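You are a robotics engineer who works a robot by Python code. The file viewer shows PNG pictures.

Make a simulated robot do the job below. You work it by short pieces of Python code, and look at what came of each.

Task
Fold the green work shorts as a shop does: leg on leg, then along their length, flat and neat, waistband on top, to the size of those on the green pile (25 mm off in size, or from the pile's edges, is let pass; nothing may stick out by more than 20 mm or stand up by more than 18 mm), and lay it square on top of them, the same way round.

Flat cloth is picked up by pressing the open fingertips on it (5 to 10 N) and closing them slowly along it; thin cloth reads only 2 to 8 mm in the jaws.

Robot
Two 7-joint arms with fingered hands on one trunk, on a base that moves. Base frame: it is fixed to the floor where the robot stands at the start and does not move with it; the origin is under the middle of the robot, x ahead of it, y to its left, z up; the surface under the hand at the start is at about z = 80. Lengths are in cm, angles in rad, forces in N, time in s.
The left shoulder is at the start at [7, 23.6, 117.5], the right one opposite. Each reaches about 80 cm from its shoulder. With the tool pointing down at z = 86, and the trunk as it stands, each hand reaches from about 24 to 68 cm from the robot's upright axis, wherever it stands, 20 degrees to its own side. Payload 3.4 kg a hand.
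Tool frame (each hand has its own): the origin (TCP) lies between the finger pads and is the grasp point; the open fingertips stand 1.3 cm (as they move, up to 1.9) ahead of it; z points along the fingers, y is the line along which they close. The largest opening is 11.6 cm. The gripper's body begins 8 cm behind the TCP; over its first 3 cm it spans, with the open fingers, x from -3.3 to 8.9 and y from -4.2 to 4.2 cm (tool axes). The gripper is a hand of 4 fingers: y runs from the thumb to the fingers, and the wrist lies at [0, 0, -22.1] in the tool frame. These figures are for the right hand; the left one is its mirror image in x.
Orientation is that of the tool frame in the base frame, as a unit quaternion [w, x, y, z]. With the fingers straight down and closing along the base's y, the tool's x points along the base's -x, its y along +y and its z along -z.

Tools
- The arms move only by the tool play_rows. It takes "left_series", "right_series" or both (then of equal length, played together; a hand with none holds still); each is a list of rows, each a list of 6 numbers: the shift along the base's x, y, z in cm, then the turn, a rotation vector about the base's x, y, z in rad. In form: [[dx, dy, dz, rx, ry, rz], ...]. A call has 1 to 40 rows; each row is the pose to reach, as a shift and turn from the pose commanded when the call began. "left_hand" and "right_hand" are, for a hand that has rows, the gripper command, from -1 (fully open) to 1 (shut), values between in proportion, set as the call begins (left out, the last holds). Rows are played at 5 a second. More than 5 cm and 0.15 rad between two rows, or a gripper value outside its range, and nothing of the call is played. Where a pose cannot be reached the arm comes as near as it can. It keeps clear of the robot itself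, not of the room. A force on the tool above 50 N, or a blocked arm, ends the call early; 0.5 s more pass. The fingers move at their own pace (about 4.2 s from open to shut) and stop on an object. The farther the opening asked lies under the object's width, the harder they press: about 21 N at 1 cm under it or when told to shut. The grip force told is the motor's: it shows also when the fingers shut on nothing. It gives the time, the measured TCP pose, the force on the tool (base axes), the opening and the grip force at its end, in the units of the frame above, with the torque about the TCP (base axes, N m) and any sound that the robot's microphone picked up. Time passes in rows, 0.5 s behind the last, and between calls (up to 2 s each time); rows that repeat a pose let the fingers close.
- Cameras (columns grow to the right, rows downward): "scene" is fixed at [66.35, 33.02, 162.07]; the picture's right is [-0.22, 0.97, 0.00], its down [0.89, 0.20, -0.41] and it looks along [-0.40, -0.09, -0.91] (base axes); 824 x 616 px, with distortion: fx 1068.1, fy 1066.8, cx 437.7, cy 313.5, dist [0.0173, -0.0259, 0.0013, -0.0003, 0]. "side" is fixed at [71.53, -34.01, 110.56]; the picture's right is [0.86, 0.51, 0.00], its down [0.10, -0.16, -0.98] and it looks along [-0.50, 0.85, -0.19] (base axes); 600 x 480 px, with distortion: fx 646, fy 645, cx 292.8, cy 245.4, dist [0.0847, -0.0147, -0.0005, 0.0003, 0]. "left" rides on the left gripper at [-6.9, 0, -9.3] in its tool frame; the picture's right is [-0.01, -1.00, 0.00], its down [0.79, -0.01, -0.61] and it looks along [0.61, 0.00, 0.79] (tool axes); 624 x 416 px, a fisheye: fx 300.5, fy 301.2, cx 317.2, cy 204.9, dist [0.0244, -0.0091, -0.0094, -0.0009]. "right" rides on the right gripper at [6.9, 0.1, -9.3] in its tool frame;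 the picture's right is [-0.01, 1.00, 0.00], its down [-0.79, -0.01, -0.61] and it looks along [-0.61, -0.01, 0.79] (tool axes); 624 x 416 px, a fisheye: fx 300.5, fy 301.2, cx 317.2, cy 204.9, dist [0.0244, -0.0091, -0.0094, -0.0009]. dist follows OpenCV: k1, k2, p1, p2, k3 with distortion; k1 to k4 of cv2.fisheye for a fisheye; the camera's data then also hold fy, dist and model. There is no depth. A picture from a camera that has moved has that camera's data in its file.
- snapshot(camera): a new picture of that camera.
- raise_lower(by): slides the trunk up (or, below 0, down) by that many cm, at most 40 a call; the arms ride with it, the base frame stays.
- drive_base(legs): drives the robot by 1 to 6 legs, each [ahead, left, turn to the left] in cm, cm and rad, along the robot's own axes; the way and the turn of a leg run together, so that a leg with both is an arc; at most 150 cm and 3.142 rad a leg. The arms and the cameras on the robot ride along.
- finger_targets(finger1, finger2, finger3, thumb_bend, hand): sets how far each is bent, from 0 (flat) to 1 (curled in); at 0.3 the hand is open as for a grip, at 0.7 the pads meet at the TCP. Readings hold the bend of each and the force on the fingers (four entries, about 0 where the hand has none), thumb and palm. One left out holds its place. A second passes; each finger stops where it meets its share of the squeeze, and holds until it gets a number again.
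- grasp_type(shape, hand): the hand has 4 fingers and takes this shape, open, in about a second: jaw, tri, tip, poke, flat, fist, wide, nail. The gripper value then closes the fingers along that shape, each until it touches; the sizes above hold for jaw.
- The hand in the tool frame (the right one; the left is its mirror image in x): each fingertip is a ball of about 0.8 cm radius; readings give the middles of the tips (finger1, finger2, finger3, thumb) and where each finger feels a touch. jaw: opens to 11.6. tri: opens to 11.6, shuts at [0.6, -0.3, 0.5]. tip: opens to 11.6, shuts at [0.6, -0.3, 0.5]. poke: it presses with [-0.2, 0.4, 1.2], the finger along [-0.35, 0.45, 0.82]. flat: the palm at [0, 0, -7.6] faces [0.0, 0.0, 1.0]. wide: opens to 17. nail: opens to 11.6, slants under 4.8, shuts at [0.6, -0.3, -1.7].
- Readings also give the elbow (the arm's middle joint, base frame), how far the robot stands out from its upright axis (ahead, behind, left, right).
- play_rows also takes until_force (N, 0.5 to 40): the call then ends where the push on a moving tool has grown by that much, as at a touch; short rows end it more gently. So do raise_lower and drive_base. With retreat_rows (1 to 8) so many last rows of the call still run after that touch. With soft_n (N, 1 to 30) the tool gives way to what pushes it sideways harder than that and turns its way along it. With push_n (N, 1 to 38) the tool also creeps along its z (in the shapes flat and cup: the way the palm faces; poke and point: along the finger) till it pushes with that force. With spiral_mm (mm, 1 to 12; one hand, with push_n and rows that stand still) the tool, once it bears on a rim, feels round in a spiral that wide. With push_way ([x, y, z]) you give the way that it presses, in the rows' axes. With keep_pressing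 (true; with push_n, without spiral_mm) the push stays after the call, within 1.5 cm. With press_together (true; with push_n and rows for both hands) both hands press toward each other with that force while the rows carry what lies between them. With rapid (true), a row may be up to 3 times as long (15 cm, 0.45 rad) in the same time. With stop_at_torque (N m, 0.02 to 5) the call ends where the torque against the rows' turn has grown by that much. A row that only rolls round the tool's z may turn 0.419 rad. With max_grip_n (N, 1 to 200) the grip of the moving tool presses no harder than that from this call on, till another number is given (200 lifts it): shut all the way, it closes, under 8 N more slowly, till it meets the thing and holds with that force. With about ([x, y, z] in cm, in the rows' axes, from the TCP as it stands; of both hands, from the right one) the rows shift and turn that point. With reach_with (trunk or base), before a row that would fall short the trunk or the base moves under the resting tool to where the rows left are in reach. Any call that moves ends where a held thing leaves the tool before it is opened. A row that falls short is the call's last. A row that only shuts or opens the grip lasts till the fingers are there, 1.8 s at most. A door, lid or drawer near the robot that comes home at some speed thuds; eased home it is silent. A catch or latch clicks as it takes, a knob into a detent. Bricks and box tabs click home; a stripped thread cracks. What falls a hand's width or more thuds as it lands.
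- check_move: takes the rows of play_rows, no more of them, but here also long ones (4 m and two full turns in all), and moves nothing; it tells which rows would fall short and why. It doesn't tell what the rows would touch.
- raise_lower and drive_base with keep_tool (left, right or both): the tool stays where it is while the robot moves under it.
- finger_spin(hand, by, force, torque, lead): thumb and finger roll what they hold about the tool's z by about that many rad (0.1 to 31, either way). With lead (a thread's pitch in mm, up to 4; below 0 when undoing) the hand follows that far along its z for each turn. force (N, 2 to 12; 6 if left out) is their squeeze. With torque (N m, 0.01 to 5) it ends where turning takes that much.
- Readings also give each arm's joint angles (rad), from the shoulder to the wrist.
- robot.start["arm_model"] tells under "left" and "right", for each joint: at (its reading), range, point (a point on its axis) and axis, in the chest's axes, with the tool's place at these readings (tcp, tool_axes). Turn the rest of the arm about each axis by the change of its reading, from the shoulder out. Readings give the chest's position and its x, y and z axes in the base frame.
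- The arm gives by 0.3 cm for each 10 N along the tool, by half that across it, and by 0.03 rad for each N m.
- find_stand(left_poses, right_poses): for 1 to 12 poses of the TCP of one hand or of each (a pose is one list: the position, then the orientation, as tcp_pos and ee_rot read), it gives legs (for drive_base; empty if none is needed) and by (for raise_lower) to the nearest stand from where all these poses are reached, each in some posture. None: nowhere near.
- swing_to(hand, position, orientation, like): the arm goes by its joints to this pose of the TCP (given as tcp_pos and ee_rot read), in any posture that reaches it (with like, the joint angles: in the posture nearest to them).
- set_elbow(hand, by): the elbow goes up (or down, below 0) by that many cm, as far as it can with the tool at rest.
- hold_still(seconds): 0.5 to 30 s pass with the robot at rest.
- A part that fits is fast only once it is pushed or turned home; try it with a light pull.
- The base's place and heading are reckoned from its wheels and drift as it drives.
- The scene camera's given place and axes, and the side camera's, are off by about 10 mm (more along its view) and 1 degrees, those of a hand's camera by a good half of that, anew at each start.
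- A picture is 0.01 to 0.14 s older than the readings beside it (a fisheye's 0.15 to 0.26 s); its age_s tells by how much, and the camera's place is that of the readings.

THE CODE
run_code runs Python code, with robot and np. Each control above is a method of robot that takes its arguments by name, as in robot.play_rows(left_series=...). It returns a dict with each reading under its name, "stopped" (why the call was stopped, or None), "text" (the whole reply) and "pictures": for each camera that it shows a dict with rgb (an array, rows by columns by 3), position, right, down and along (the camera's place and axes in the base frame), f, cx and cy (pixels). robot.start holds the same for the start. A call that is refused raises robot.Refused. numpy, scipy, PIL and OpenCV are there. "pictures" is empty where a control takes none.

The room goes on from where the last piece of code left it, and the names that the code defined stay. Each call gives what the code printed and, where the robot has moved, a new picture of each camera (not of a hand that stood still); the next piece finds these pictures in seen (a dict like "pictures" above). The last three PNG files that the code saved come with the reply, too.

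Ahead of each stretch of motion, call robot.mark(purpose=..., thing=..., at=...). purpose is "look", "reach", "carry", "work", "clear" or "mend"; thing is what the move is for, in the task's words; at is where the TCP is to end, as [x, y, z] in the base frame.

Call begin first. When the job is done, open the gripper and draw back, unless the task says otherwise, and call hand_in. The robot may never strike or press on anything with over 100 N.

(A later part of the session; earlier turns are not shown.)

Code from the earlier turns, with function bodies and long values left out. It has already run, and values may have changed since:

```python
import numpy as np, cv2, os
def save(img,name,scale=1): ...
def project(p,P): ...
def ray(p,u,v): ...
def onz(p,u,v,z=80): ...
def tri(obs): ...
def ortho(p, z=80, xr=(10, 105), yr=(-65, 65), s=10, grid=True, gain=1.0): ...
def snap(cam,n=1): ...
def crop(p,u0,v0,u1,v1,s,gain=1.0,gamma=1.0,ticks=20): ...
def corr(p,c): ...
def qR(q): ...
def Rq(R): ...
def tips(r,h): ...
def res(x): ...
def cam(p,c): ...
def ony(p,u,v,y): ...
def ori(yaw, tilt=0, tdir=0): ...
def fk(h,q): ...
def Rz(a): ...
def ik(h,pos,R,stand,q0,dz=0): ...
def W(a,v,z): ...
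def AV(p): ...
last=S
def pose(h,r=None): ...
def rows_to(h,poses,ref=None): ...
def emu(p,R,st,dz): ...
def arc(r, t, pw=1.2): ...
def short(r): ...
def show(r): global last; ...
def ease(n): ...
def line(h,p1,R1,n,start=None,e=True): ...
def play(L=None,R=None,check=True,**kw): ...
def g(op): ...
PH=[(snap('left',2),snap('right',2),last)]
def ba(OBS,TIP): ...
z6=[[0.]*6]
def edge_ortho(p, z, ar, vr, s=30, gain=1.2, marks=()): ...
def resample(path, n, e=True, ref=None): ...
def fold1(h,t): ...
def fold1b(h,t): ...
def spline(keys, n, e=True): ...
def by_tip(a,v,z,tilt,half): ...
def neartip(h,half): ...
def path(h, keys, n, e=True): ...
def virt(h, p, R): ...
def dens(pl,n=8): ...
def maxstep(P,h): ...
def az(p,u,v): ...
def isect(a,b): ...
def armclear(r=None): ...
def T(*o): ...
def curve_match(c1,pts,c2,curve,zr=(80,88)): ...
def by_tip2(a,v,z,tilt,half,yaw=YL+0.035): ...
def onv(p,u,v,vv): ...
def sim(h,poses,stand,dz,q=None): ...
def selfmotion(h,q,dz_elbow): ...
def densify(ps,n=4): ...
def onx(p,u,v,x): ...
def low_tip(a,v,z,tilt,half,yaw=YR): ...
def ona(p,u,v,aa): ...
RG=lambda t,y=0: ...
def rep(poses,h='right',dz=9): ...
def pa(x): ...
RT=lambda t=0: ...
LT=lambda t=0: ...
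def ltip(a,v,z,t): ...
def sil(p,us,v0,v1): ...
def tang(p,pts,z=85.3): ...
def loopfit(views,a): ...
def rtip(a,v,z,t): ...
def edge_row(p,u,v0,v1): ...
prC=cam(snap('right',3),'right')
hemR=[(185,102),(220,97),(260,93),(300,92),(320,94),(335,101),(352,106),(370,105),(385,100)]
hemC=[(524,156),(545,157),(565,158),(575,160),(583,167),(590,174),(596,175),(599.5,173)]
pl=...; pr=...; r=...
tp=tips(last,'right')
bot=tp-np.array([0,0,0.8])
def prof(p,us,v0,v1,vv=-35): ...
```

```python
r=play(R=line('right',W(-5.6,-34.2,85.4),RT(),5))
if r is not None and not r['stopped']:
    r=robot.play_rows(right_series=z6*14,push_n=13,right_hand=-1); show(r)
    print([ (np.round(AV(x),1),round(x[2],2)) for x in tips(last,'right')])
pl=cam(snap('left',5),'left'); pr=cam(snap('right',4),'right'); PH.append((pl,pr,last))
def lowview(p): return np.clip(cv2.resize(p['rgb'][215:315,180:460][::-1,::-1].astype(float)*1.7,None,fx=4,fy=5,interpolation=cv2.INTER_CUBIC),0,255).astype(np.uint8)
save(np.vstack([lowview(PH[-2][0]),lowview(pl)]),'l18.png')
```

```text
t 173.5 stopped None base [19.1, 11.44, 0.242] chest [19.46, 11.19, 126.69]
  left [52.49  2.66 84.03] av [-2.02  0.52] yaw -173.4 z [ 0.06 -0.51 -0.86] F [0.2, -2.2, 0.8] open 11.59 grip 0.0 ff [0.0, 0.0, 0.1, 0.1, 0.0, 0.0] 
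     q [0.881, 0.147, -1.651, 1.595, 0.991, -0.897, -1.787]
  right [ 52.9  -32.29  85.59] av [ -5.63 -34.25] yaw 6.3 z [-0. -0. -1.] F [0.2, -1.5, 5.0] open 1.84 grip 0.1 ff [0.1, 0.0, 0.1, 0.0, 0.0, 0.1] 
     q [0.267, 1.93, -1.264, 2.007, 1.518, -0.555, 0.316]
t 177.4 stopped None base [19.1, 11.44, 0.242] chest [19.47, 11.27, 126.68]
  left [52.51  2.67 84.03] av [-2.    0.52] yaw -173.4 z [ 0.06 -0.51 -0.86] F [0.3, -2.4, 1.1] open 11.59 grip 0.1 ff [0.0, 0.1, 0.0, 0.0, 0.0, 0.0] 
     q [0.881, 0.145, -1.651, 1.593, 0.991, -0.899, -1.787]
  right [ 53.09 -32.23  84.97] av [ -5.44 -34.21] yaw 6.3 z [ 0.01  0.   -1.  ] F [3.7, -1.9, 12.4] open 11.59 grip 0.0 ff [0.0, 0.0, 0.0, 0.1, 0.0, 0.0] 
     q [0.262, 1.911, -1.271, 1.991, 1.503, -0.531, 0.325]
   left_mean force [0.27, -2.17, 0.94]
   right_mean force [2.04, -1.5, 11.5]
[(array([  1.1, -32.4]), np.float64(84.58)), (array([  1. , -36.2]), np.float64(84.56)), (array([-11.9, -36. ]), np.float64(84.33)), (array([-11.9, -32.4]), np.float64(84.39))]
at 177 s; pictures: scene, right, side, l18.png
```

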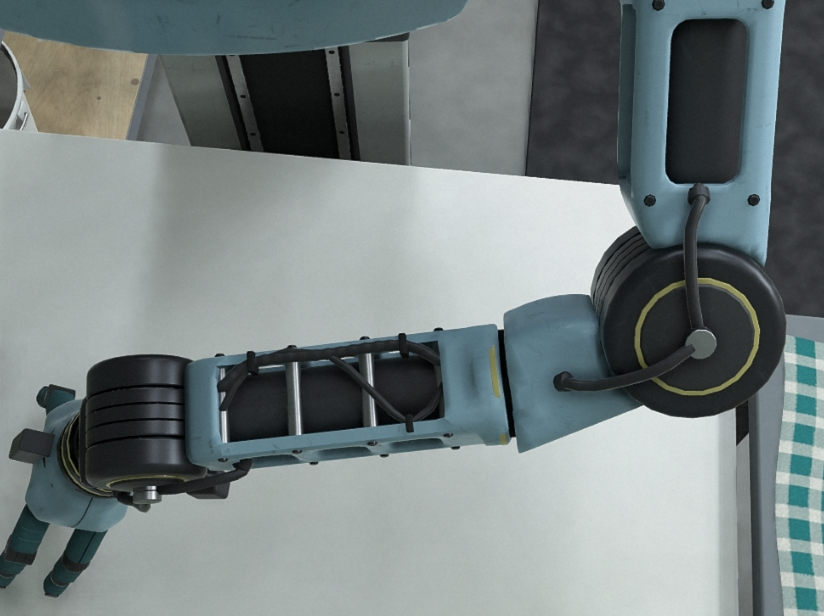

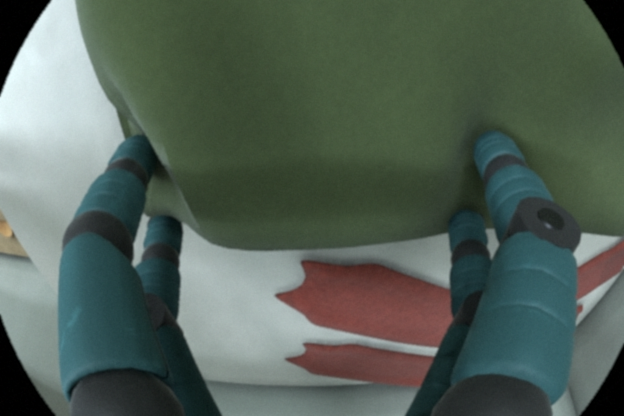

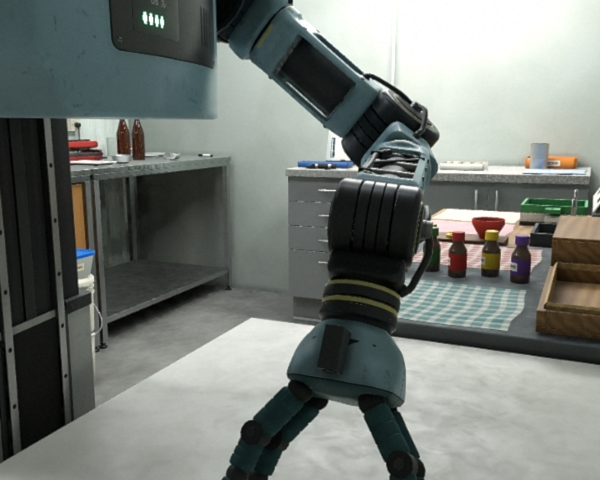

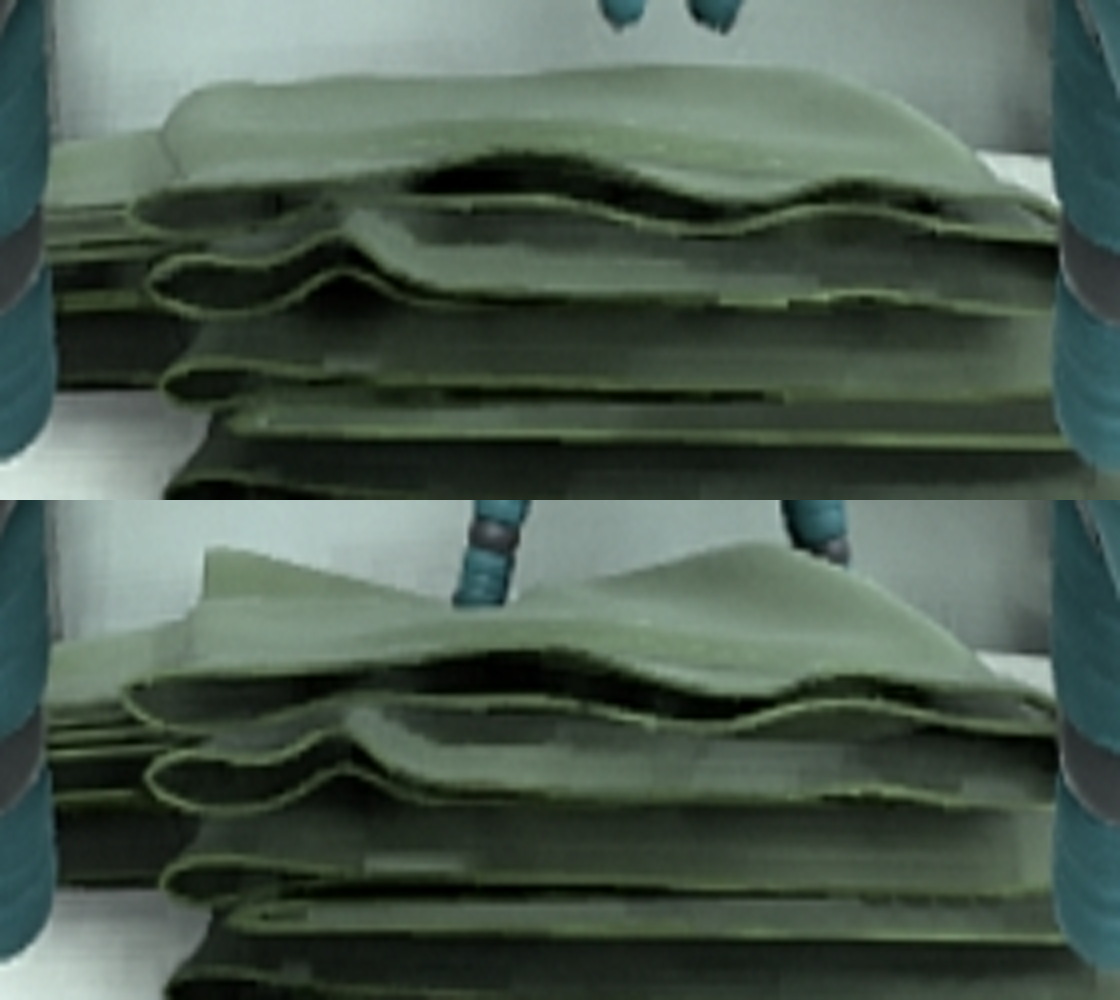

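```python
save(crop(pr,0,0,624,416,2,1.6),'r19.png'); save(crop(pr,70,40,260,270,5,1.8),'r20.png'); save(crop(pl,180,250,460,325,4,1.6,ticks=10),'l20.png')
print(prof(pl,range(240,415,10),290,312))
```

```text
[(-14.2, 84.96, 295.7), (-12.6, 86.19, 304.0), (-11.0, 85.82, 302.1), (-9.4, 86.34, 305.8), (-7.9, 86.08, 304.4), (-6.3, 85.72, 302.4), (-4.8, 85.44, 300.7), (-3.3, 85.18, 299.2), (-1.8, 83.88, 290.8), (-0.2, 84.5, 294.8), (1.3, 83.88, 290.7), (2.8, 84.56, 294.9), (4.4, 84.88, 296.8), (5.9, 85.23, 298.8), (7.5, 85.56, 300.5), (9.1, 85.92, 302.4), (10.7, 86.3, 304.3), (12.4, 84.69, 293.6)]
at 177 s; pictures: r19.png, r20.png, l20.png
```

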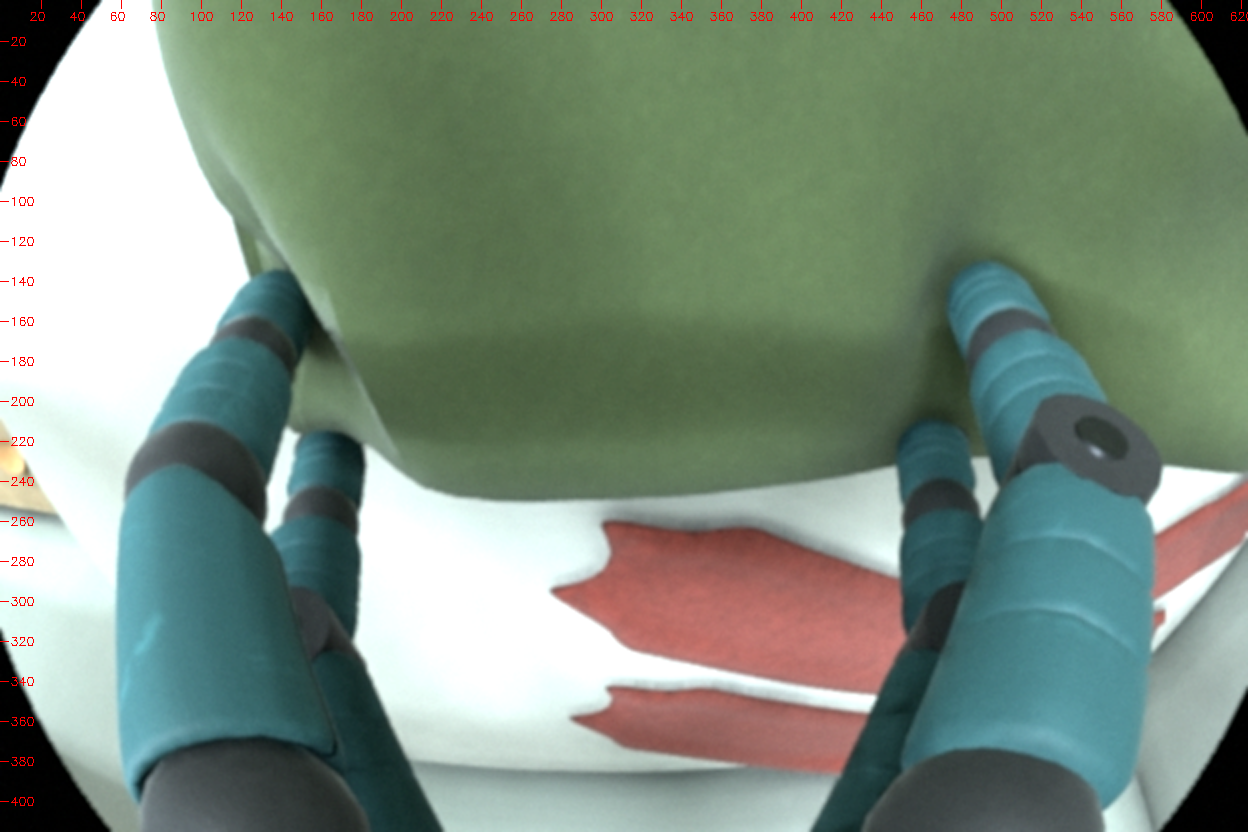

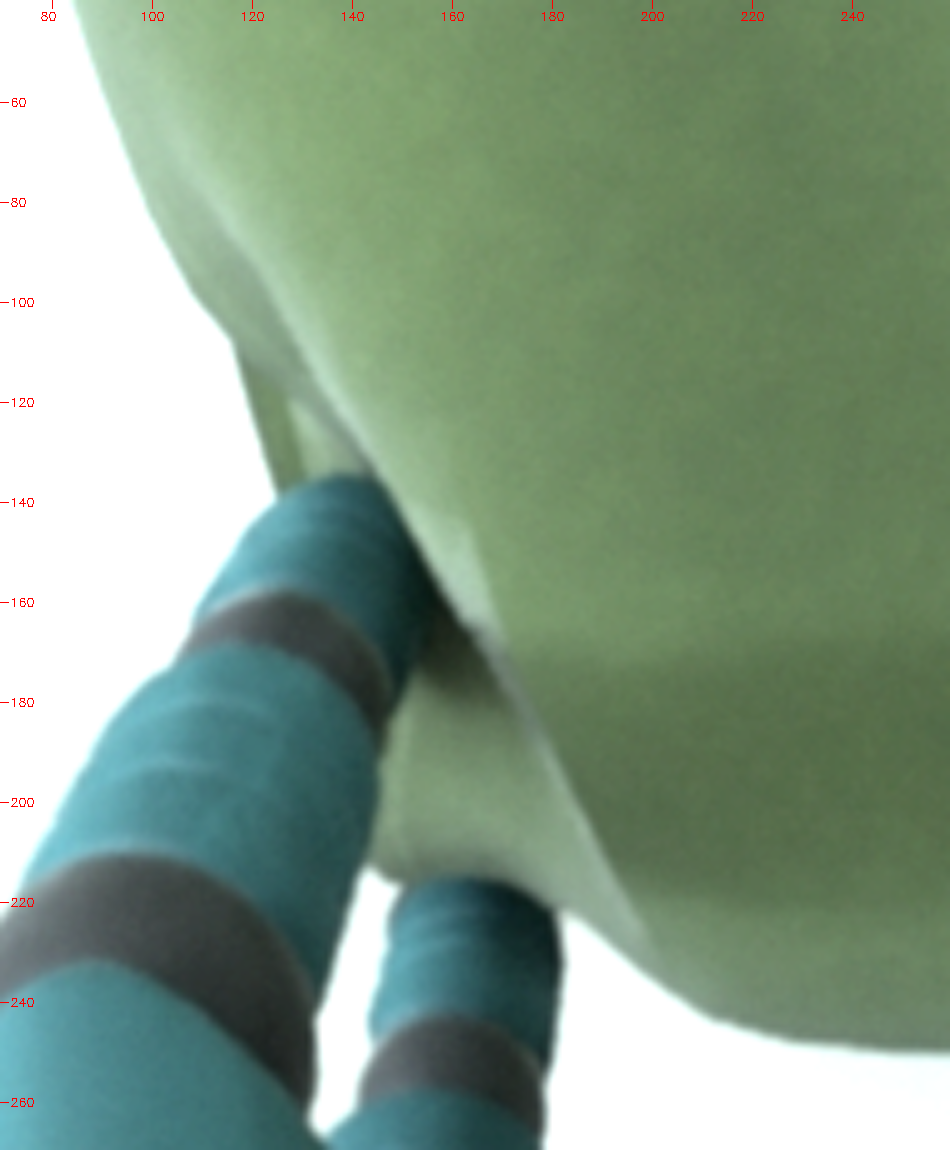

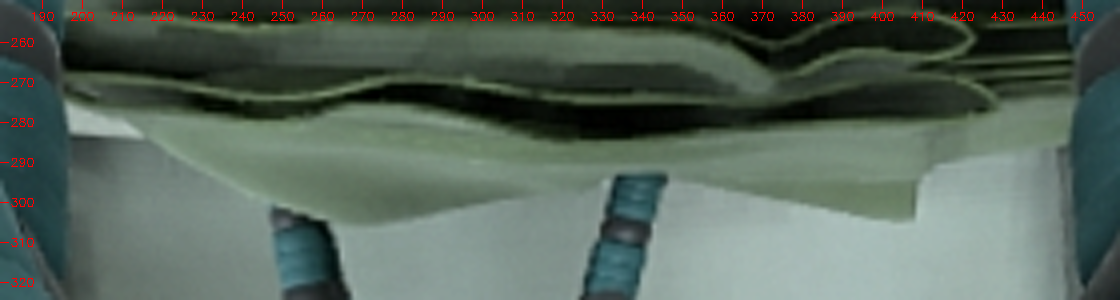

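```python
print(np.round(AV(pr['position']),1),pr['position'][2])
for n,pts,zs in [('top edge',[(76,0),(85,45),(100,83),(116,107),(130,122),(145,138),(165,165),(180,192),(198,228),(215,243)],(84,85,86)),('lower edge',[(127,118),(131,135),(146,190),(143,212)],(83.5,84)),('pile',[(117,108),(125,138)],(81,82.5)),('nose',[(240,248),(300,249),(360,246),(440,233),(590,233),(620,236)],(84.5,85.5))]:
    print(n)
    for u,v in pts: print('  ',(u,v),[tuple(map(float,np.round(AV(onz(pr,u,v,z)),1))) for z in zs])
pb=PH[-2][1]
print('before')
for u,v in [(126,0),(135,80),(151,170)]: print([tuple(map(float,np.round(AV(onz(pb,u,v,z)),1))) for z in (84,85)])
save(np.hstack([edge_ortho(pb,85,(-18,16),(-42,-24),24,1.6),edge_ortho(pr,85,(-18,16),(-42,-24),24,1.6)]),'o21.png')
```

```text
[ -5.3 -28. ] 93.77959768435866
top edge
   (76, 0) [(-13.9, -26.0), (-13.0, -26.2), (-12.1, -26.4)]
   (85, 45) [(-13.7, -27.9), (-12.9, -27.9), (-12.0, -27.9)]
   (100, 83) [(-13.4, -29.5), (-12.6, -29.4), (-11.8, -29.2)]
   (116, 107) [(-12.9, -30.6), (-12.2, -30.4), (-11.4, -30.1)]
   (130, 122) [(-12.5, -31.3), (-11.7, -31.0), (-11.0, -30.6)]
   (145, 138) [(-12.0, -32.1), (-11.3, -31.7), (-10.6, -31.2)]
   (165, 165) [(-11.4, -33.3), (-10.8, -32.8), (-10.2, -32.3)]
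   (180, 192) [(-11.1, -34.7), (-10.5, -34.0), (-10.0, -33.3)]
   (198, 228) [(-10.9, -36.7), (-10.3, -35.8), (-9.7, -34.9)]
   (215, 243) [(-10.3, -37.7), (-9.8, -36.7), (-9.3, -35.7)]
lower edge
   (127, 118) [(-12.9, -31.3), (-12.6, -31.1)]
   (131, 135) [(-13.0, -32.1), (-12.6, -31.9)]
   (146, 190) [(-13.2, -34.8), (-12.8, -34.5)]
   (143, 212) [(-13.9, -36.1), (-13.5, -35.7)]
pile
   (117, 108) [(-15.2, -31.5), (-14.1, -31.1)]
   (125, 138) [(-15.3, -33.2), (-14.1, -32.6)]
nose
   (240, 248) [(-8.9, -37.5), (-8.5, -36.5)]
   (300, 249) [(-6.2, -37.6), (-6.1, -36.6)]
   (360, 246) [(-3.5, -37.5), (-3.7, -36.5)]
   (440, 233) [(0.1, -36.9), (-0.5, -35.9)]
   (590, 233) [(11.4, -37.8), (9.6, -36.8)]
   (620, 236) [(16.2, -38.6), (13.9, -37.4)]
before
[(-13.9, -26.5), (-13.2, -26.6)]
[(-14.1, -30.4), (-13.5, -30.2)]
[(-14.7, -35.4), (-14.0, -34.8)]
at 177 s; pictures: o21.png
```

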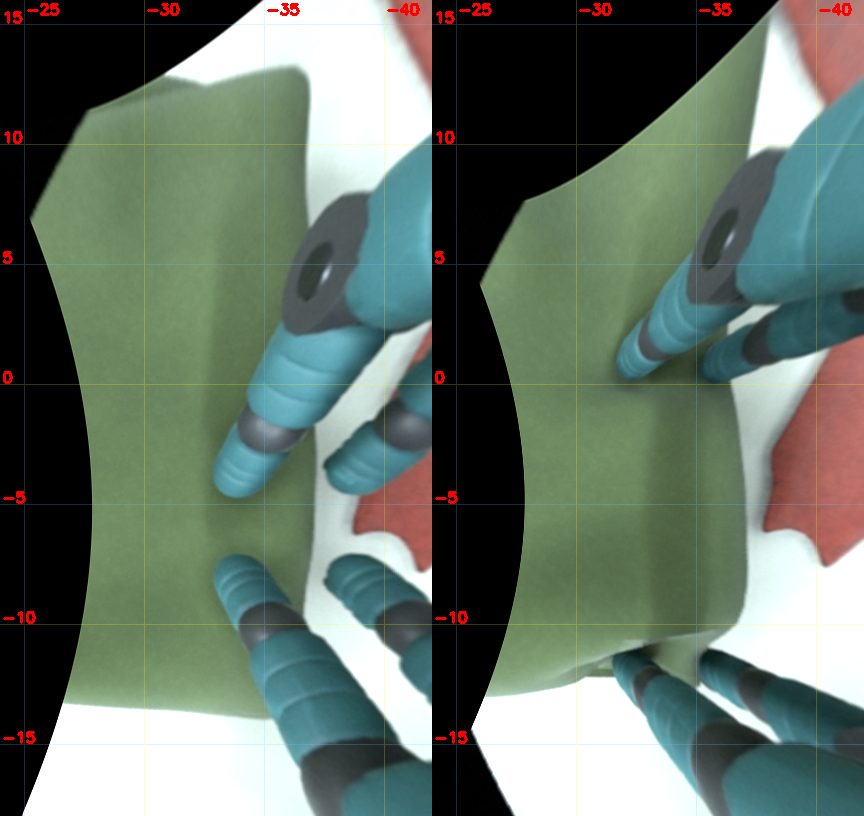

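```python
keys=[(0.9,W(-5.8,-34.4,88.6),RT()),(1.9,W(-1.5,-37.0,93.0),RT())]
P=path('right',keys,9)
robot.mark(purpose='mend',thing='green work shorts',at=[float(x) for x in P[-1][0]])
r=play(R=P)
pl=cam(snap('left',5),'left'); pr=cam(snap('right',4),'right'); PH.append((pl,pr,last))
print(armclear()); print(prof(pl,range(240,425,10),288,312))
save(np.vstack([lowview(PH[-3][0]),lowview(pl)]),'l22.png'); save(crop(pr,0,0,624,260,2,1.5),'r22.png')
```

```text
t 179.8 stopped None base [19.1, 11.44, 0.242] chest [19.54, 11.13, 126.68]
  left [52.52  2.63 84.03] av [-2.    0.48] yaw -173.4 z [ 0.06 -0.51 -0.86] F [0.2, -2.2, 0.9] open 11.59 grip 0.2 ff [0.1, 0.0, 0.1, 0.1, 0.0, 0.0] 
     q [0.881, 0.148, -1.651, 1.599, 0.991, -0.897, -1.787]
  right [ 57.13 -34.53  92.55] av [ -1.69 -36.96] yaw 6.8 z [-0.01 -0.   -1.  ] F [0.0, -0.3, -0.4] open 11.57 grip 0.0 ff [0.0, 0.0, 0.0, 0.1, 0.0, 0.0] 
     q [0.368, 2.035, -1.147, 1.953, 1.803, -0.771, 0.061]
7.204884656500198
[(-14.2, 85.08, 296.5), (-12.6, 85.56, 300.1), (-11.0, 85.98, 303.2), (-9.4, 86.22, 305.1), (-7.9, 86.11, 304.7), (-6.4, 83.68, 289.2), (-4.8, 85.58, 301.7), (-3.3, 83.81, 290.3), (-1.8, 83.84, 290.6), (-0.2, 85.17, 299.2), (1.3, 83.91, 290.9), (2.9, 83.8, 290.1), (4.4, 85.18, 298.8), (5.9, 85.28, 299.2), (7.5, 85.39, 299.5), (9.1, 85.53, 300.0), (10.7, 85.76, 301.0), (12.3, 85.67, 299.9), (14.1, 84.06, 289.2)]
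at 180 s; pictures: scene, right, side, l22.png, r22.png
```

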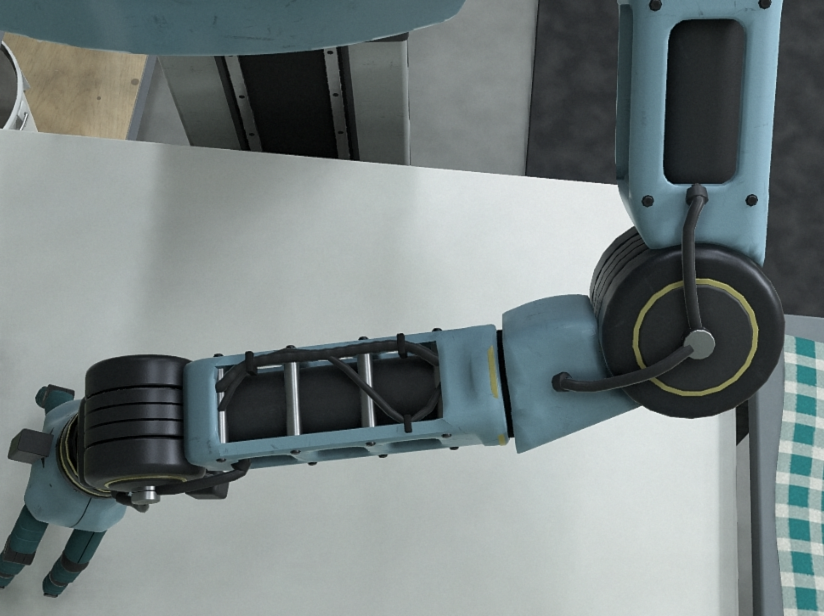

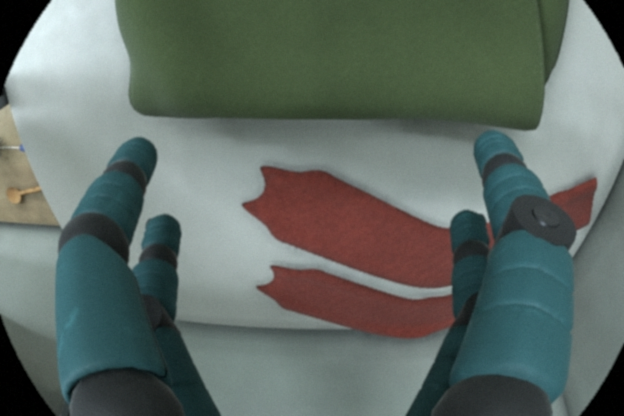

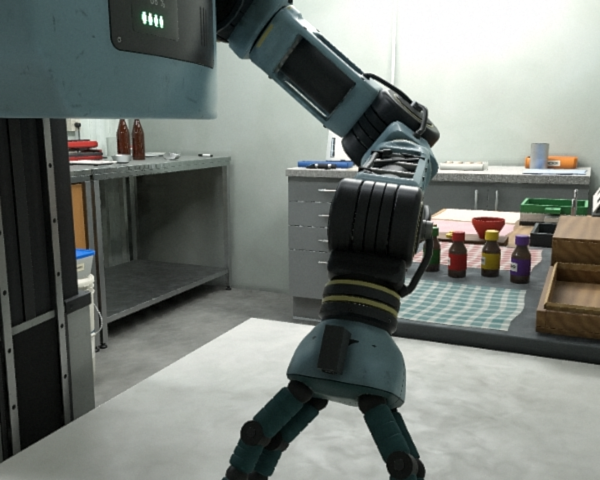

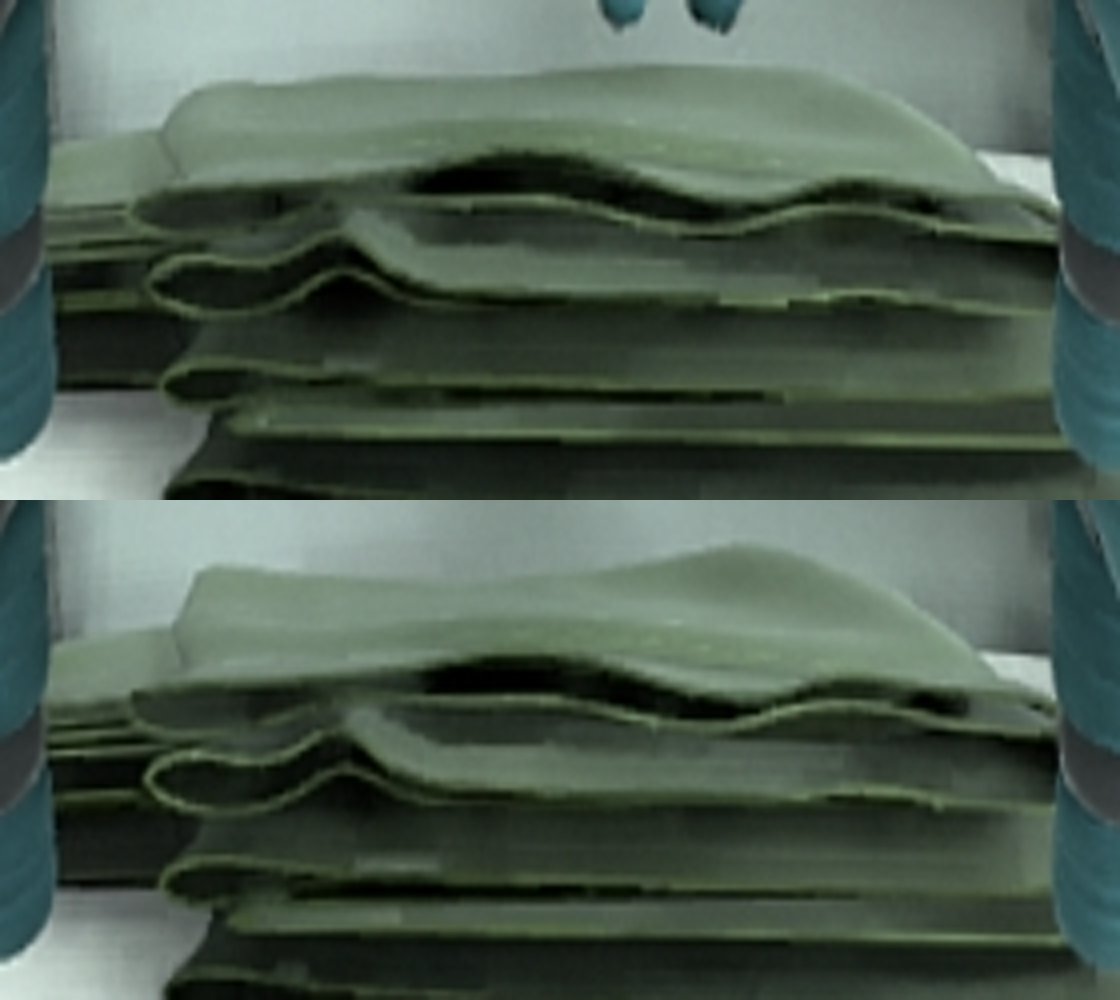

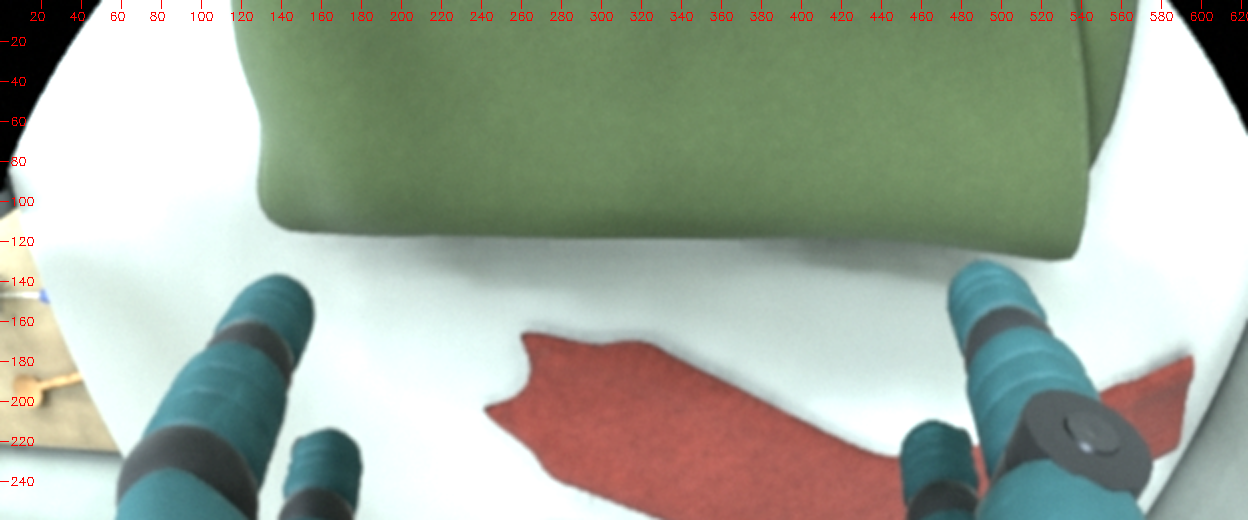

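```python
print(np.round(AV(pr['position']),1),pr['position'][2])
for u,v in [(116,0),(122,35),(130,62),(128,95),(135,110),(150,115),(200,116.5),(260,118),(320,119),(380,118.5),(440,119.5),(480,124),(520,129),(536,128),(541,110),(543,85),(540,10)]:
    print((u,v),[tuple(map(float,np.round(AV(onz(pr,u,v,z)),1))) for z in (84.3,85.3)])
save(edge_ortho(pr,85,(-18,18),(-42,-24),28,1.6),'o23.png')
```

```text
[ -1.4 -30.8] 101.37371324480249
(116, 0) [(-13.6, -28.4), (-12.9, -28.5)]
(122, 35) [(-13.5, -30.8), (-12.8, -30.8)]
(130, 62) [(-13.3, -32.7), (-12.6, -32.5)]
(128, 95) [(-14.0, -34.8), (-13.3, -34.6)]
(135, 110) [(-13.8, -35.9), (-13.0, -35.6)]
(150, 115) [(-12.7, -36.4), (-12.0, -36.1)]
(200, 116.5) [(-9.0, -36.9), (-8.6, -36.5)]
(260, 118) [(-5.2, -37.2), (-5.0, -36.9)]
(320, 119) [(-1.5, -37.4), (-1.5, -37.0)]
(380, 118.5) [(2.1, -37.3), (1.9, -36.9)]
(440, 119.5) [(6.0, -37.2), (5.5, -36.8)]
(480, 124) [(8.9, -37.3), (8.3, -36.9)]
(520, 129) [(12.3, -37.3), (11.5, -36.9)]
(536, 128) [(13.8, -37.1), (12.9, -36.7)]
(541, 110) [(13.8, -35.7), (12.9, -35.4)]
(543, 85) [(13.4, -33.9), (12.5, -33.7)]
(540, 10) [(12.0, -28.9), (11.3, -29.0)]
at 180 s; pictures: o23.png
```

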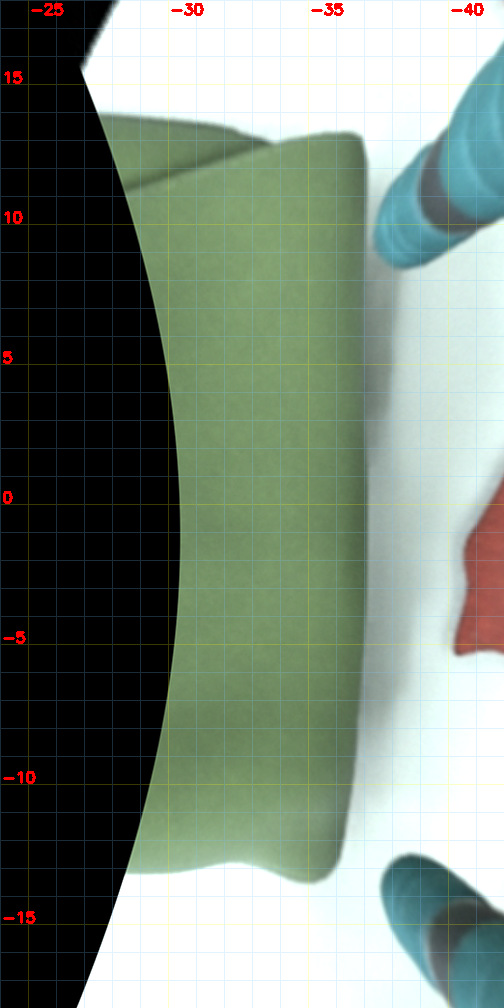

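```python
keys=[(1.0,W(-2.8,-33.7,88.8),RT()),(1.8,W(-2.9,-33.5,85.7),RT())]
P=path('right',keys,9)
robot.mark(purpose='mend',thing='green work shorts',at=[float(x) for x in W(-2.9,-33.5,85.2)])
r=play(R=P)
if r is not None and not r['stopped']:
    r=robot.play_rows(right_series=z6*8,push_n=20); show(r)
    plp=cam(snap('left',3),'left'); prp=cam(snap('right',3),'right')
    keys=[(0.7,W(-2.6,-33.6,88.2),RT()),(1.3,W(1.2,-33.8,89.0),RT()),(1.8,W(4.7,-33.9,88.8),RT())]
    P=path('right',keys,8)
    r=play(R=P)
    pl=cam(snap('left',5),'left'); pr=cam(snap('right',4),'right'); PH.append((pl,pr,last))
    print(prof(pl,range(240,425,10),293,309))
    save(np.vstack([lowview(plp),lowview(pl)]),'l24.png'); save(np.vstack([crop(prp,0,0,624,280,2,1.5),crop(pr,0,0,624,280,2,1.5)]),'r24.png')
```

```text
t 182.1 stopped None base [19.1, 11.44, 0.242] chest [19.53, 11.15, 126.68]
  left [52.52  2.64 84.02] av [-2.    0.49] yaw -173.4 z [ 0.06 -0.51 -0.86] F [0.2, -2.1, 1.1] open 11.59 grip 0.0 ff [0.0, 0.0, 0.0, 0.0, 0.1, 0.1] 
     q [0.881, 0.147, -1.651, 1.597, 0.991, -0.897, -1.787]
  right [ 55.54 -31.26  85.74] av [ -2.89 -33.53] yaw 6.8 z [-0.  0. -1.] F [0.5, -0.6, 0.7] open 11.55 grip 0.0 ff [0.0, 0.0, 0.1, 0.0, 0.0, 0.1] 
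     q [0.262, 1.874, -1.173, 1.967, 1.532, -0.639, 0.316]
t 184.2 stopped None base [19.1, 11.44, 0.242] chest [19.3, 11.34, 126.69]
  left [52.43  2.7  84.05] av [-2.08  0.56] yaw -173.3 z [ 0.06 -0.51 -0.86] F [0.1, -2.0, 0.8] open 11.59 grip 0.0 ff [0.1, 0.0, 0.1, 0.0, 0.1, 0.0] 
     q [0.881, 0.143, -1.651, 1.592, 0.993, -0.897, -1.789]
  right [ 55.57 -31.25  85.01] av [ -2.86 -33.52] yaw 6.8 z [-0. -0. -1.] F [0.0, -3.0, 20.6] open 11.48 grip 0.0 ff [0.0, 0.1, 0.1, 0.0, 0.0, 0.0] 
     q [0.253, 1.843, -1.171, 1.937, 1.52, -0.642, 0.319]
   left_mean force [0.21, -2.09, 0.98]
   right_mean force [0.48, -1.84, 12.74]
t 186.5 stopped None base [19.1, 11.44, 0.242] chest [19.57, 11.13, 126.68]
  left [52.53  2.63 84.03] av [-1.99  0.48] yaw -173.4 z [ 0.06 -0.51 -0.86] F [0.4, -2.4, 0.9] open 11.59 grip 0.0 ff [0.1, 0.0, 0.0, 0.1, 0.0, 0.0] 
     q [0.881, 0.148, -1.651, 1.599, 0.99, -0.899, -1.785]
  right [ 63.1  -30.74  88.1 ] av [  4.68 -33.88] yaw 6.3 z [ 0.  0. -1.] F [0.1, -0.5, -0.1] open 11.57 grip 0.2 ff [0.0, 0.0, 0.1, 0.1, 0.0, 0.0] 
     q [0.323, 1.724, -0.972, 1.785, 1.59, -0.908, 0.243]
[(-14.2, 84.73, 294.4), (-12.6, 85.2, 297.8), (-11.0, 85.37, 299.3), (-9.4, 85.35, 299.6), (-7.9, 85.51, 300.9), (-6.3, 85.59, 301.7), (-4.8, 85.51, 301.3), (-3.3, 85.38, 300.5), (-1.8, 85.33, 300.3), (-0.2, 85.26, 299.8), (1.3, 85.21, 299.4), (2.8, 85.06, 298.3), (4.4, 85.12, 298.5), (5.9, 85.25, 299.0), (7.5, 85.36, 299.4), (9.1, 85.52, 300.0), (10.7, 85.75, 301.0), (12.3, 85.64, 299.7), (14.0, 85.65, 299.1)]
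at 187 s; pictures: scene, right, side, l24.png, r24.png
```

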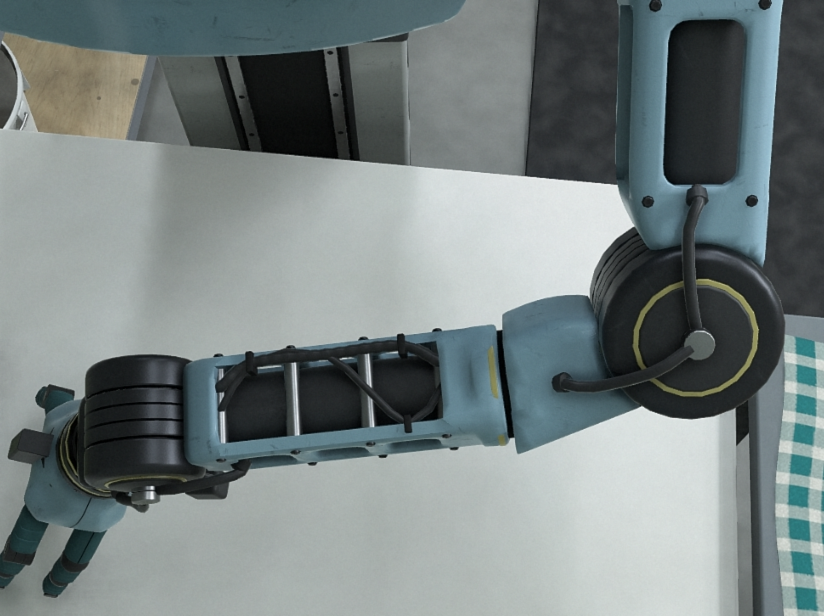

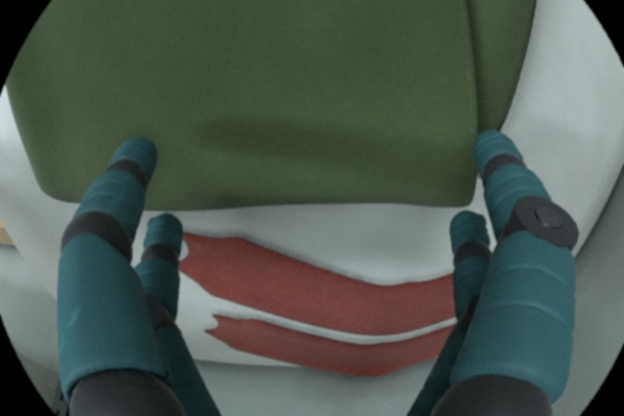

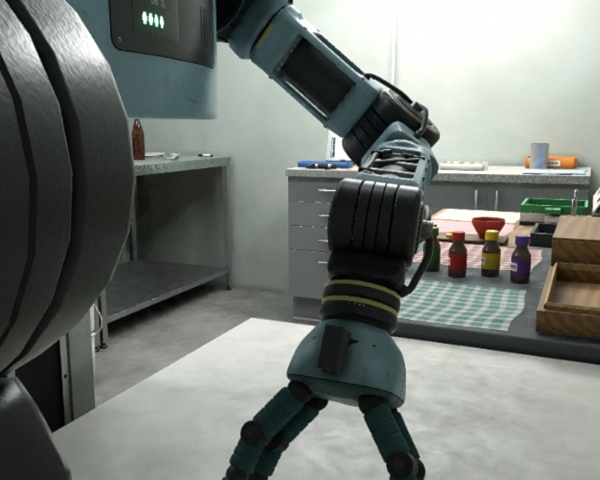

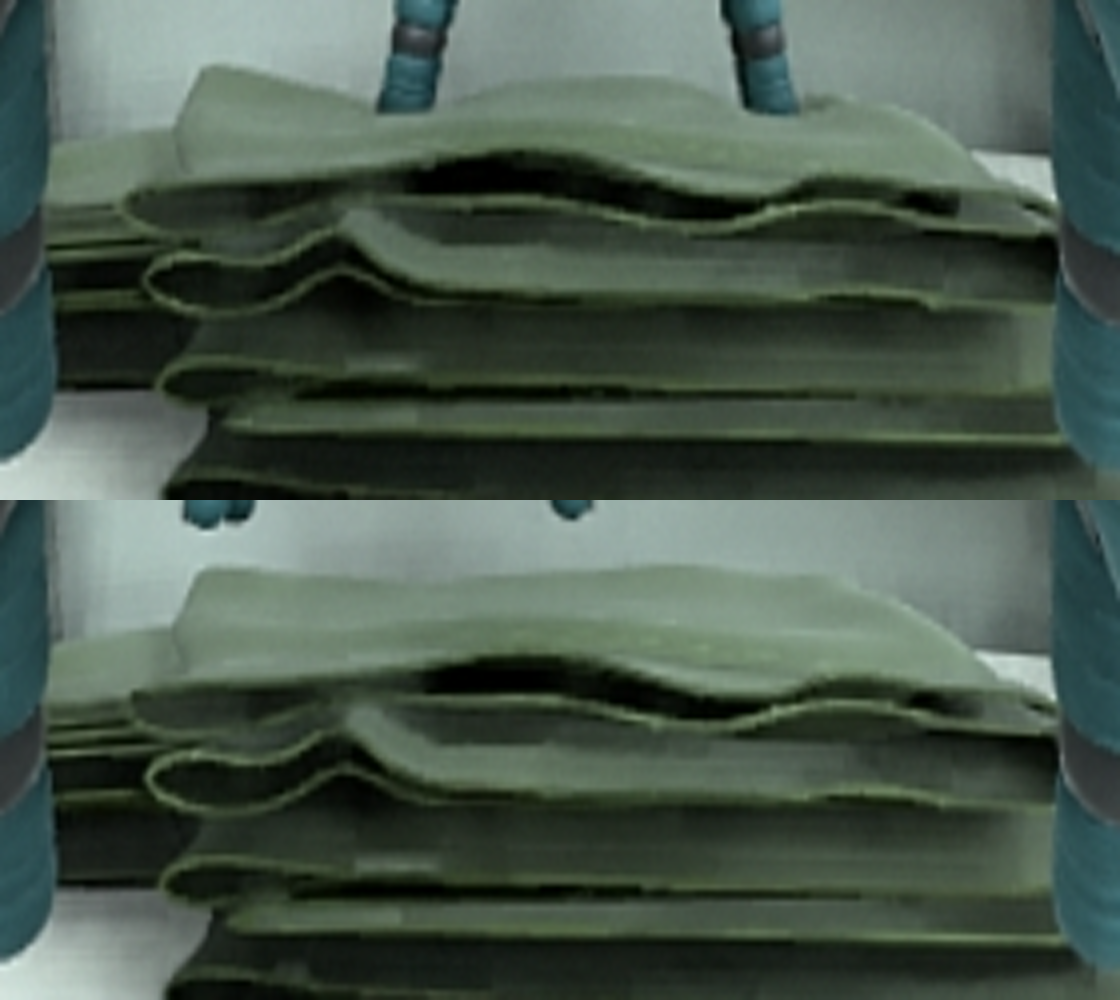

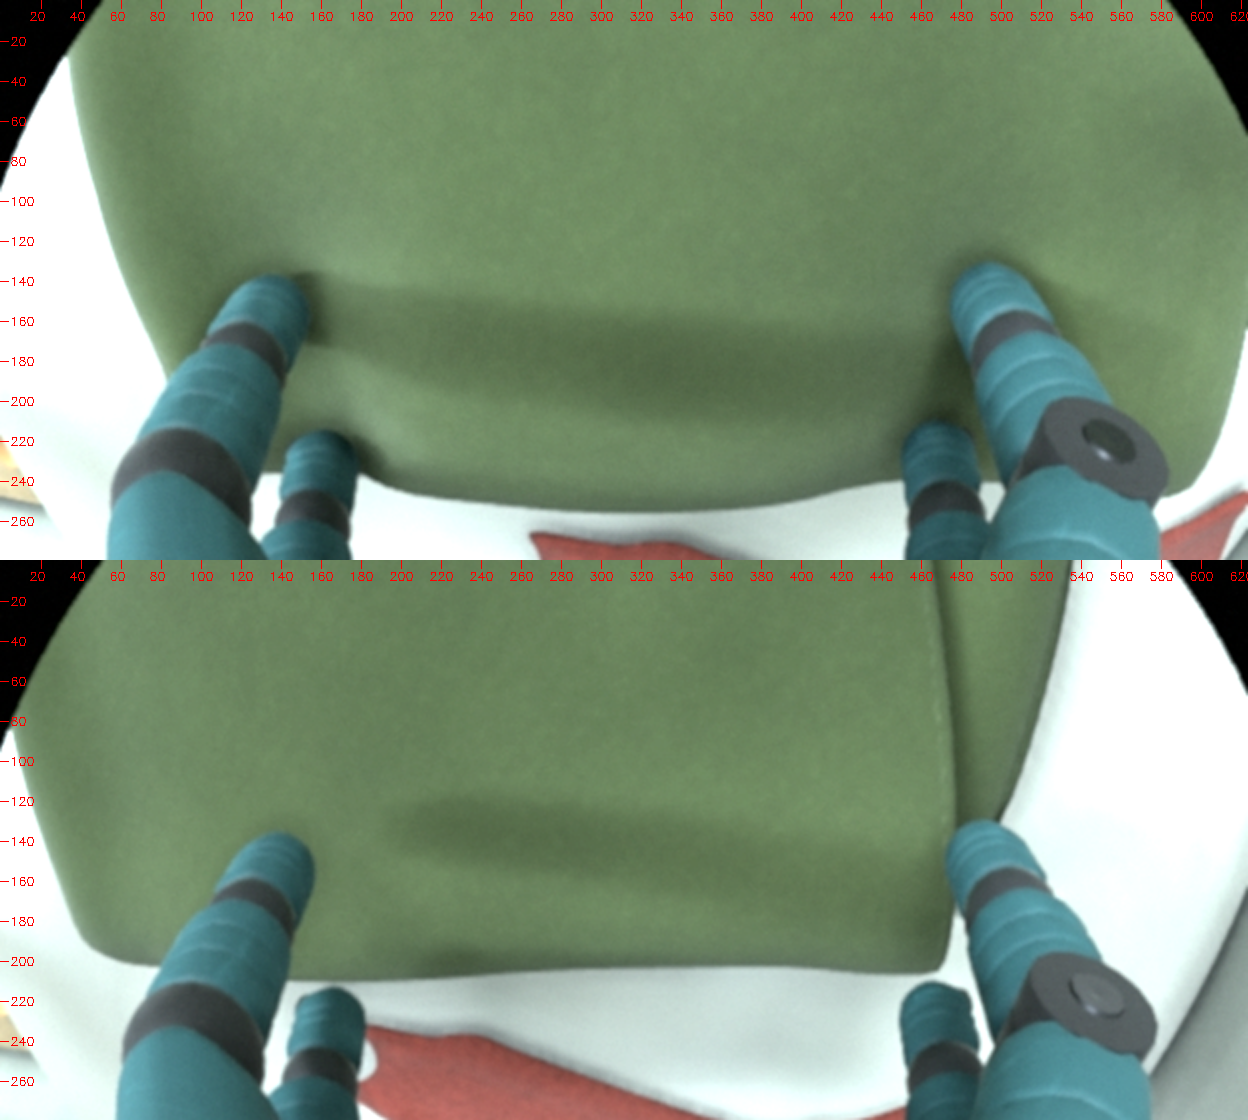

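```python
r=play(R=line('right',W(4.5,-33.9,85.4),RT(),4))
ok=r is not None and not r['stopped']
if ok:
    r=robot.play_rows(right_series=z6*7,push_n=20); show(r)
    keys=[(0.7,W(4.2,-33.9,88.2),RT()),(1.1,W(2.5,-33.8,88.5),RT()),(1.5,W(0.7,-33.7,87.7),RT()),(2.1,W(0.5,-33.7,85.6),RT())]
    r=play(R=path('right',keys,10)); ok=r is not None and not r['stopped']
if ok:
    r=robot.play_rows(right_series=z6*7,push_n=20); show(r)
    p0,R0=pose('right')
    r=play(R=line('right',p0+np.array([0,0,3.3]),RT(),3))
    keys=[(1.0,W(0.5,-24,90.0),RT()),(2.0,W(0.5,-14.2,88.8),RT())]
    P=path('right',keys,13); print(maxstep(P,'right'))
    robot.mark(purpose='work',thing='green work shorts',at=[float(x) for x in W(0.5,-14.2,85)])
    r=play(R=P,right_hand=g(2.2))
pl=cam(snap('left',5),'left'); pr=cam(snap('right',4),'right'); PH.append((pl,pr,last))
print(prof(pl,range(240,425,10),293,306))
print([ (np.round(AV(x),1),round(x[2],2)) for x in tips(last,'right')])
save(crop(pl,180,220,460,320,4,1.6,ticks=10),'l25.png'); save(crop(pr,0,0,624,416,2,1.4),'r25.png')
```

```text
t 187.9 stopped None base [19.1, 11.44, 0.242] chest [19.55, 11.16, 126.68]
  left [52.52  2.64 84.02] av [-2.    0.49] yaw -173.4 z [ 0.06 -0.51 -0.86] F [0.7, -2.2, 0.7] open 11.59 grip 0.0 ff [0.1, 0.0, 0.0, 0.0, 0.0, 0.0] 
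     q [0.881, 0.147, -1.651, 1.599, 0.99, -0.897, -1.785]
  right [ 62.95 -30.8   85.47] av [  4.52 -33.92] yaw 6.6 z [ 0. -0. -1.] F [0.7, -0.5, 1.2] open 11.57 grip 0.0 ff [0.0, 0.0, 0.0, 0.0, 0.0, 0.1] 
     q [0.3, 1.656, -0.986, 1.733, 1.539, -0.88, 0.246]
t 190.1 stopped None base [19.1, 11.44, 0.242] chest [19.39, 11.34, 126.69]
  left [52.46  2.7  84.04] av [-2.05  0.56] yaw -173.3 z [ 0.06 -0.51 -0.86] F [0.5, -2.3, 0.8] open 11.59 grip 0.0 ff [0.0, 0.0, 0.1, 0.0, 0.0, 0.0] 
     q [0.881, 0.143, -1.651, 1.593, 0.991, -0.897, -1.787]
  right [ 62.97 -30.79  84.96] av [  4.54 -33.92] yaw 6.8 z [-0.01 -0.   -1.  ] F [2.9, -1.7, 19.1] open 11.57 grip 0.0 ff [0.0, 0.1, 0.1, 0.1, 0.1, 0.0] 
     q [0.298, 1.63, -0.983, 1.703, 1.536, -0.892, 0.232]
   left_mean force [0.61, -2.4, 0.81]
   right_mean force [2.47, -1.86, 13.63]
t 192.8 stopped None base [19.1, 11.44, 0.242] chest [19.48, 11.24, 126.69]
  left [52.49  2.67 84.03] av [-2.02  0.53] yaw -173.4 z [ 0.06 -0.51 -0.86] F [-0.2, -1.7, 0.9] open 11.59 grip 0.1 ff [0.1, 0.0, 0.0, 0.0, 0.0, 0.0] 
     q [0.881, 0.145, -1.651, 1.595, 0.991, -0.897, -1.787]
  right [ 58.9  -31.05  85.18] av [  0.47 -33.71] yaw 6.6 z [ 0. -0. -1.] F [1.7, -0.7, 9.4] open 11.45 grip 0.0 ff [0.1, 0.0, 0.0, 0.1, 0.0, 0.0] 
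     q [0.255, 1.773, -1.079, 1.857, 1.541, -0.731, 0.29]
t 194.8 stopped None base [19.1, 11.44, 0.242] chest [19.33, 11.34, 126.69]
  left [52.45  2.71 84.05] av [-2.06  0.57] yaw -173.3 z [ 0.06 -0.51 -0.86] F [0.0, -1.6, 0.7] open 11.59 grip 0.0 ff [0.1, 0.0, 0.0, 0.0, 0.0, 0.0] 
     q [0.881, 0.143, -1.651, 1.592, 0.993, -0.897, -1.789]
  right [ 58.9  -31.04  85.06] av [  0.47 -33.7 ] yaw 6.6 z [ 0. -0. -1.] F [1.4, -2.4, 20.5] open 11.52 grip 0.1 ff [0.0, 0.0, 0.0, 0.1, 0.0, 0.1] 
     q [0.255, 1.763, -1.075, 1.845, 1.545, -0.738, 0.284]
   left_mean force [-0.09, -1.64, 0.92]
   right_mean force [2.21, -1.67, 17.13]
t 196.0 stopped None base [19.1, 11.45, 0.242] chest [19.55, 11.14, 126.67]
  left [52.53  2.63 84.04] av [-1.99  0.48] yaw -173.4 z [ 0.06 -0.51 -0.86] F [-0.1, -1.8, 0.5] open 11.59 grip 0.0 ff [0.1, 0.0, 0.0, 0.0, 0.1, 0.0] 
     q [0.881, 0.147, -1.649, 1.599, 0.991, -0.899, -1.787]
  right [ 58.87 -31.07  87.61] av [  0.44 -33.72] yaw 6.6 z [ 0.01  0.   -1.  ] F [0.6, -0.4, -1.1] open 11.52 grip 0.1 ff [0.0, 0.0, 0.0, 0.0, 0.1, 0.1] 
     q [0.276, 1.852, -1.07, 1.918, 1.592, -0.742, 0.276]
(np.float64(1.8751438653235366), 0.0014748372037126413)
t 199.1 stopped None base [19.1, 11.44, 0.242] chest [19.55, 11.19, 126.68]
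  left [52.52  2.63 84.03] av [-2.    0.48] yaw -173.4 z [ 0.06 -0.51 -0.86] F [0.0, -1.7, 0.7] open 11.59 grip 0.1 ff [0.1, 0.0, 0.0, 0.1, 0.1, 0.0] 
     q [0.881, 0.147, -1.651, 1.597, 0.99, -0.899, -1.785]
  right [ 56.72 -11.68  88.87] av [  0.53 -14.22] yaw 6.2 z [-0. -0. -1.] F [0.2, -0.5, -0.5] open 2.07 grip 0.0 ff [0.0, 0.0, 0.0, 0.0, 0.1, 0.1] 
     q [0.291, 1.471, -0.853, 2.286, 1.107, -1.229, 0.99]
[(-14.2, 84.76, 294.6), (-12.6, 85.25, 298.2), (-11.0, 85.47, 300.0), (-9.4, 85.48, 300.4), (-7.9, 85.4, 300.2), (-6.4, 85.3, 299.8), (-4.8, 85.24, 299.6), (-3.3, 85.23, 299.6), (-1.8, 85.21, 299.5), (-0.3, 85.24, 299.8), (1.3, 85.24, 299.6), (2.8, 85.18, 299.1), (4.4, 85.18, 298.9), (5.9, 85.13, 298.3), (7.5, 85.17, 298.2), (9.1, 85.34, 298.9), (10.7, 85.46, 299.2), (12.3, 85.29, 297.5), (14.0, 85.57, 298.7)]
[(array([  2.4, -12.3]), np.float64(88.27)), (array([  2.4, -16.1]), np.float64(88.41)), (array([ -1.3, -16.1]), np.float64(88.43)), (array([ -1.2, -12.3]), np.float64(88.35))]
at 199 s; pictures: scene, right, side, l25.png, r25.png
```

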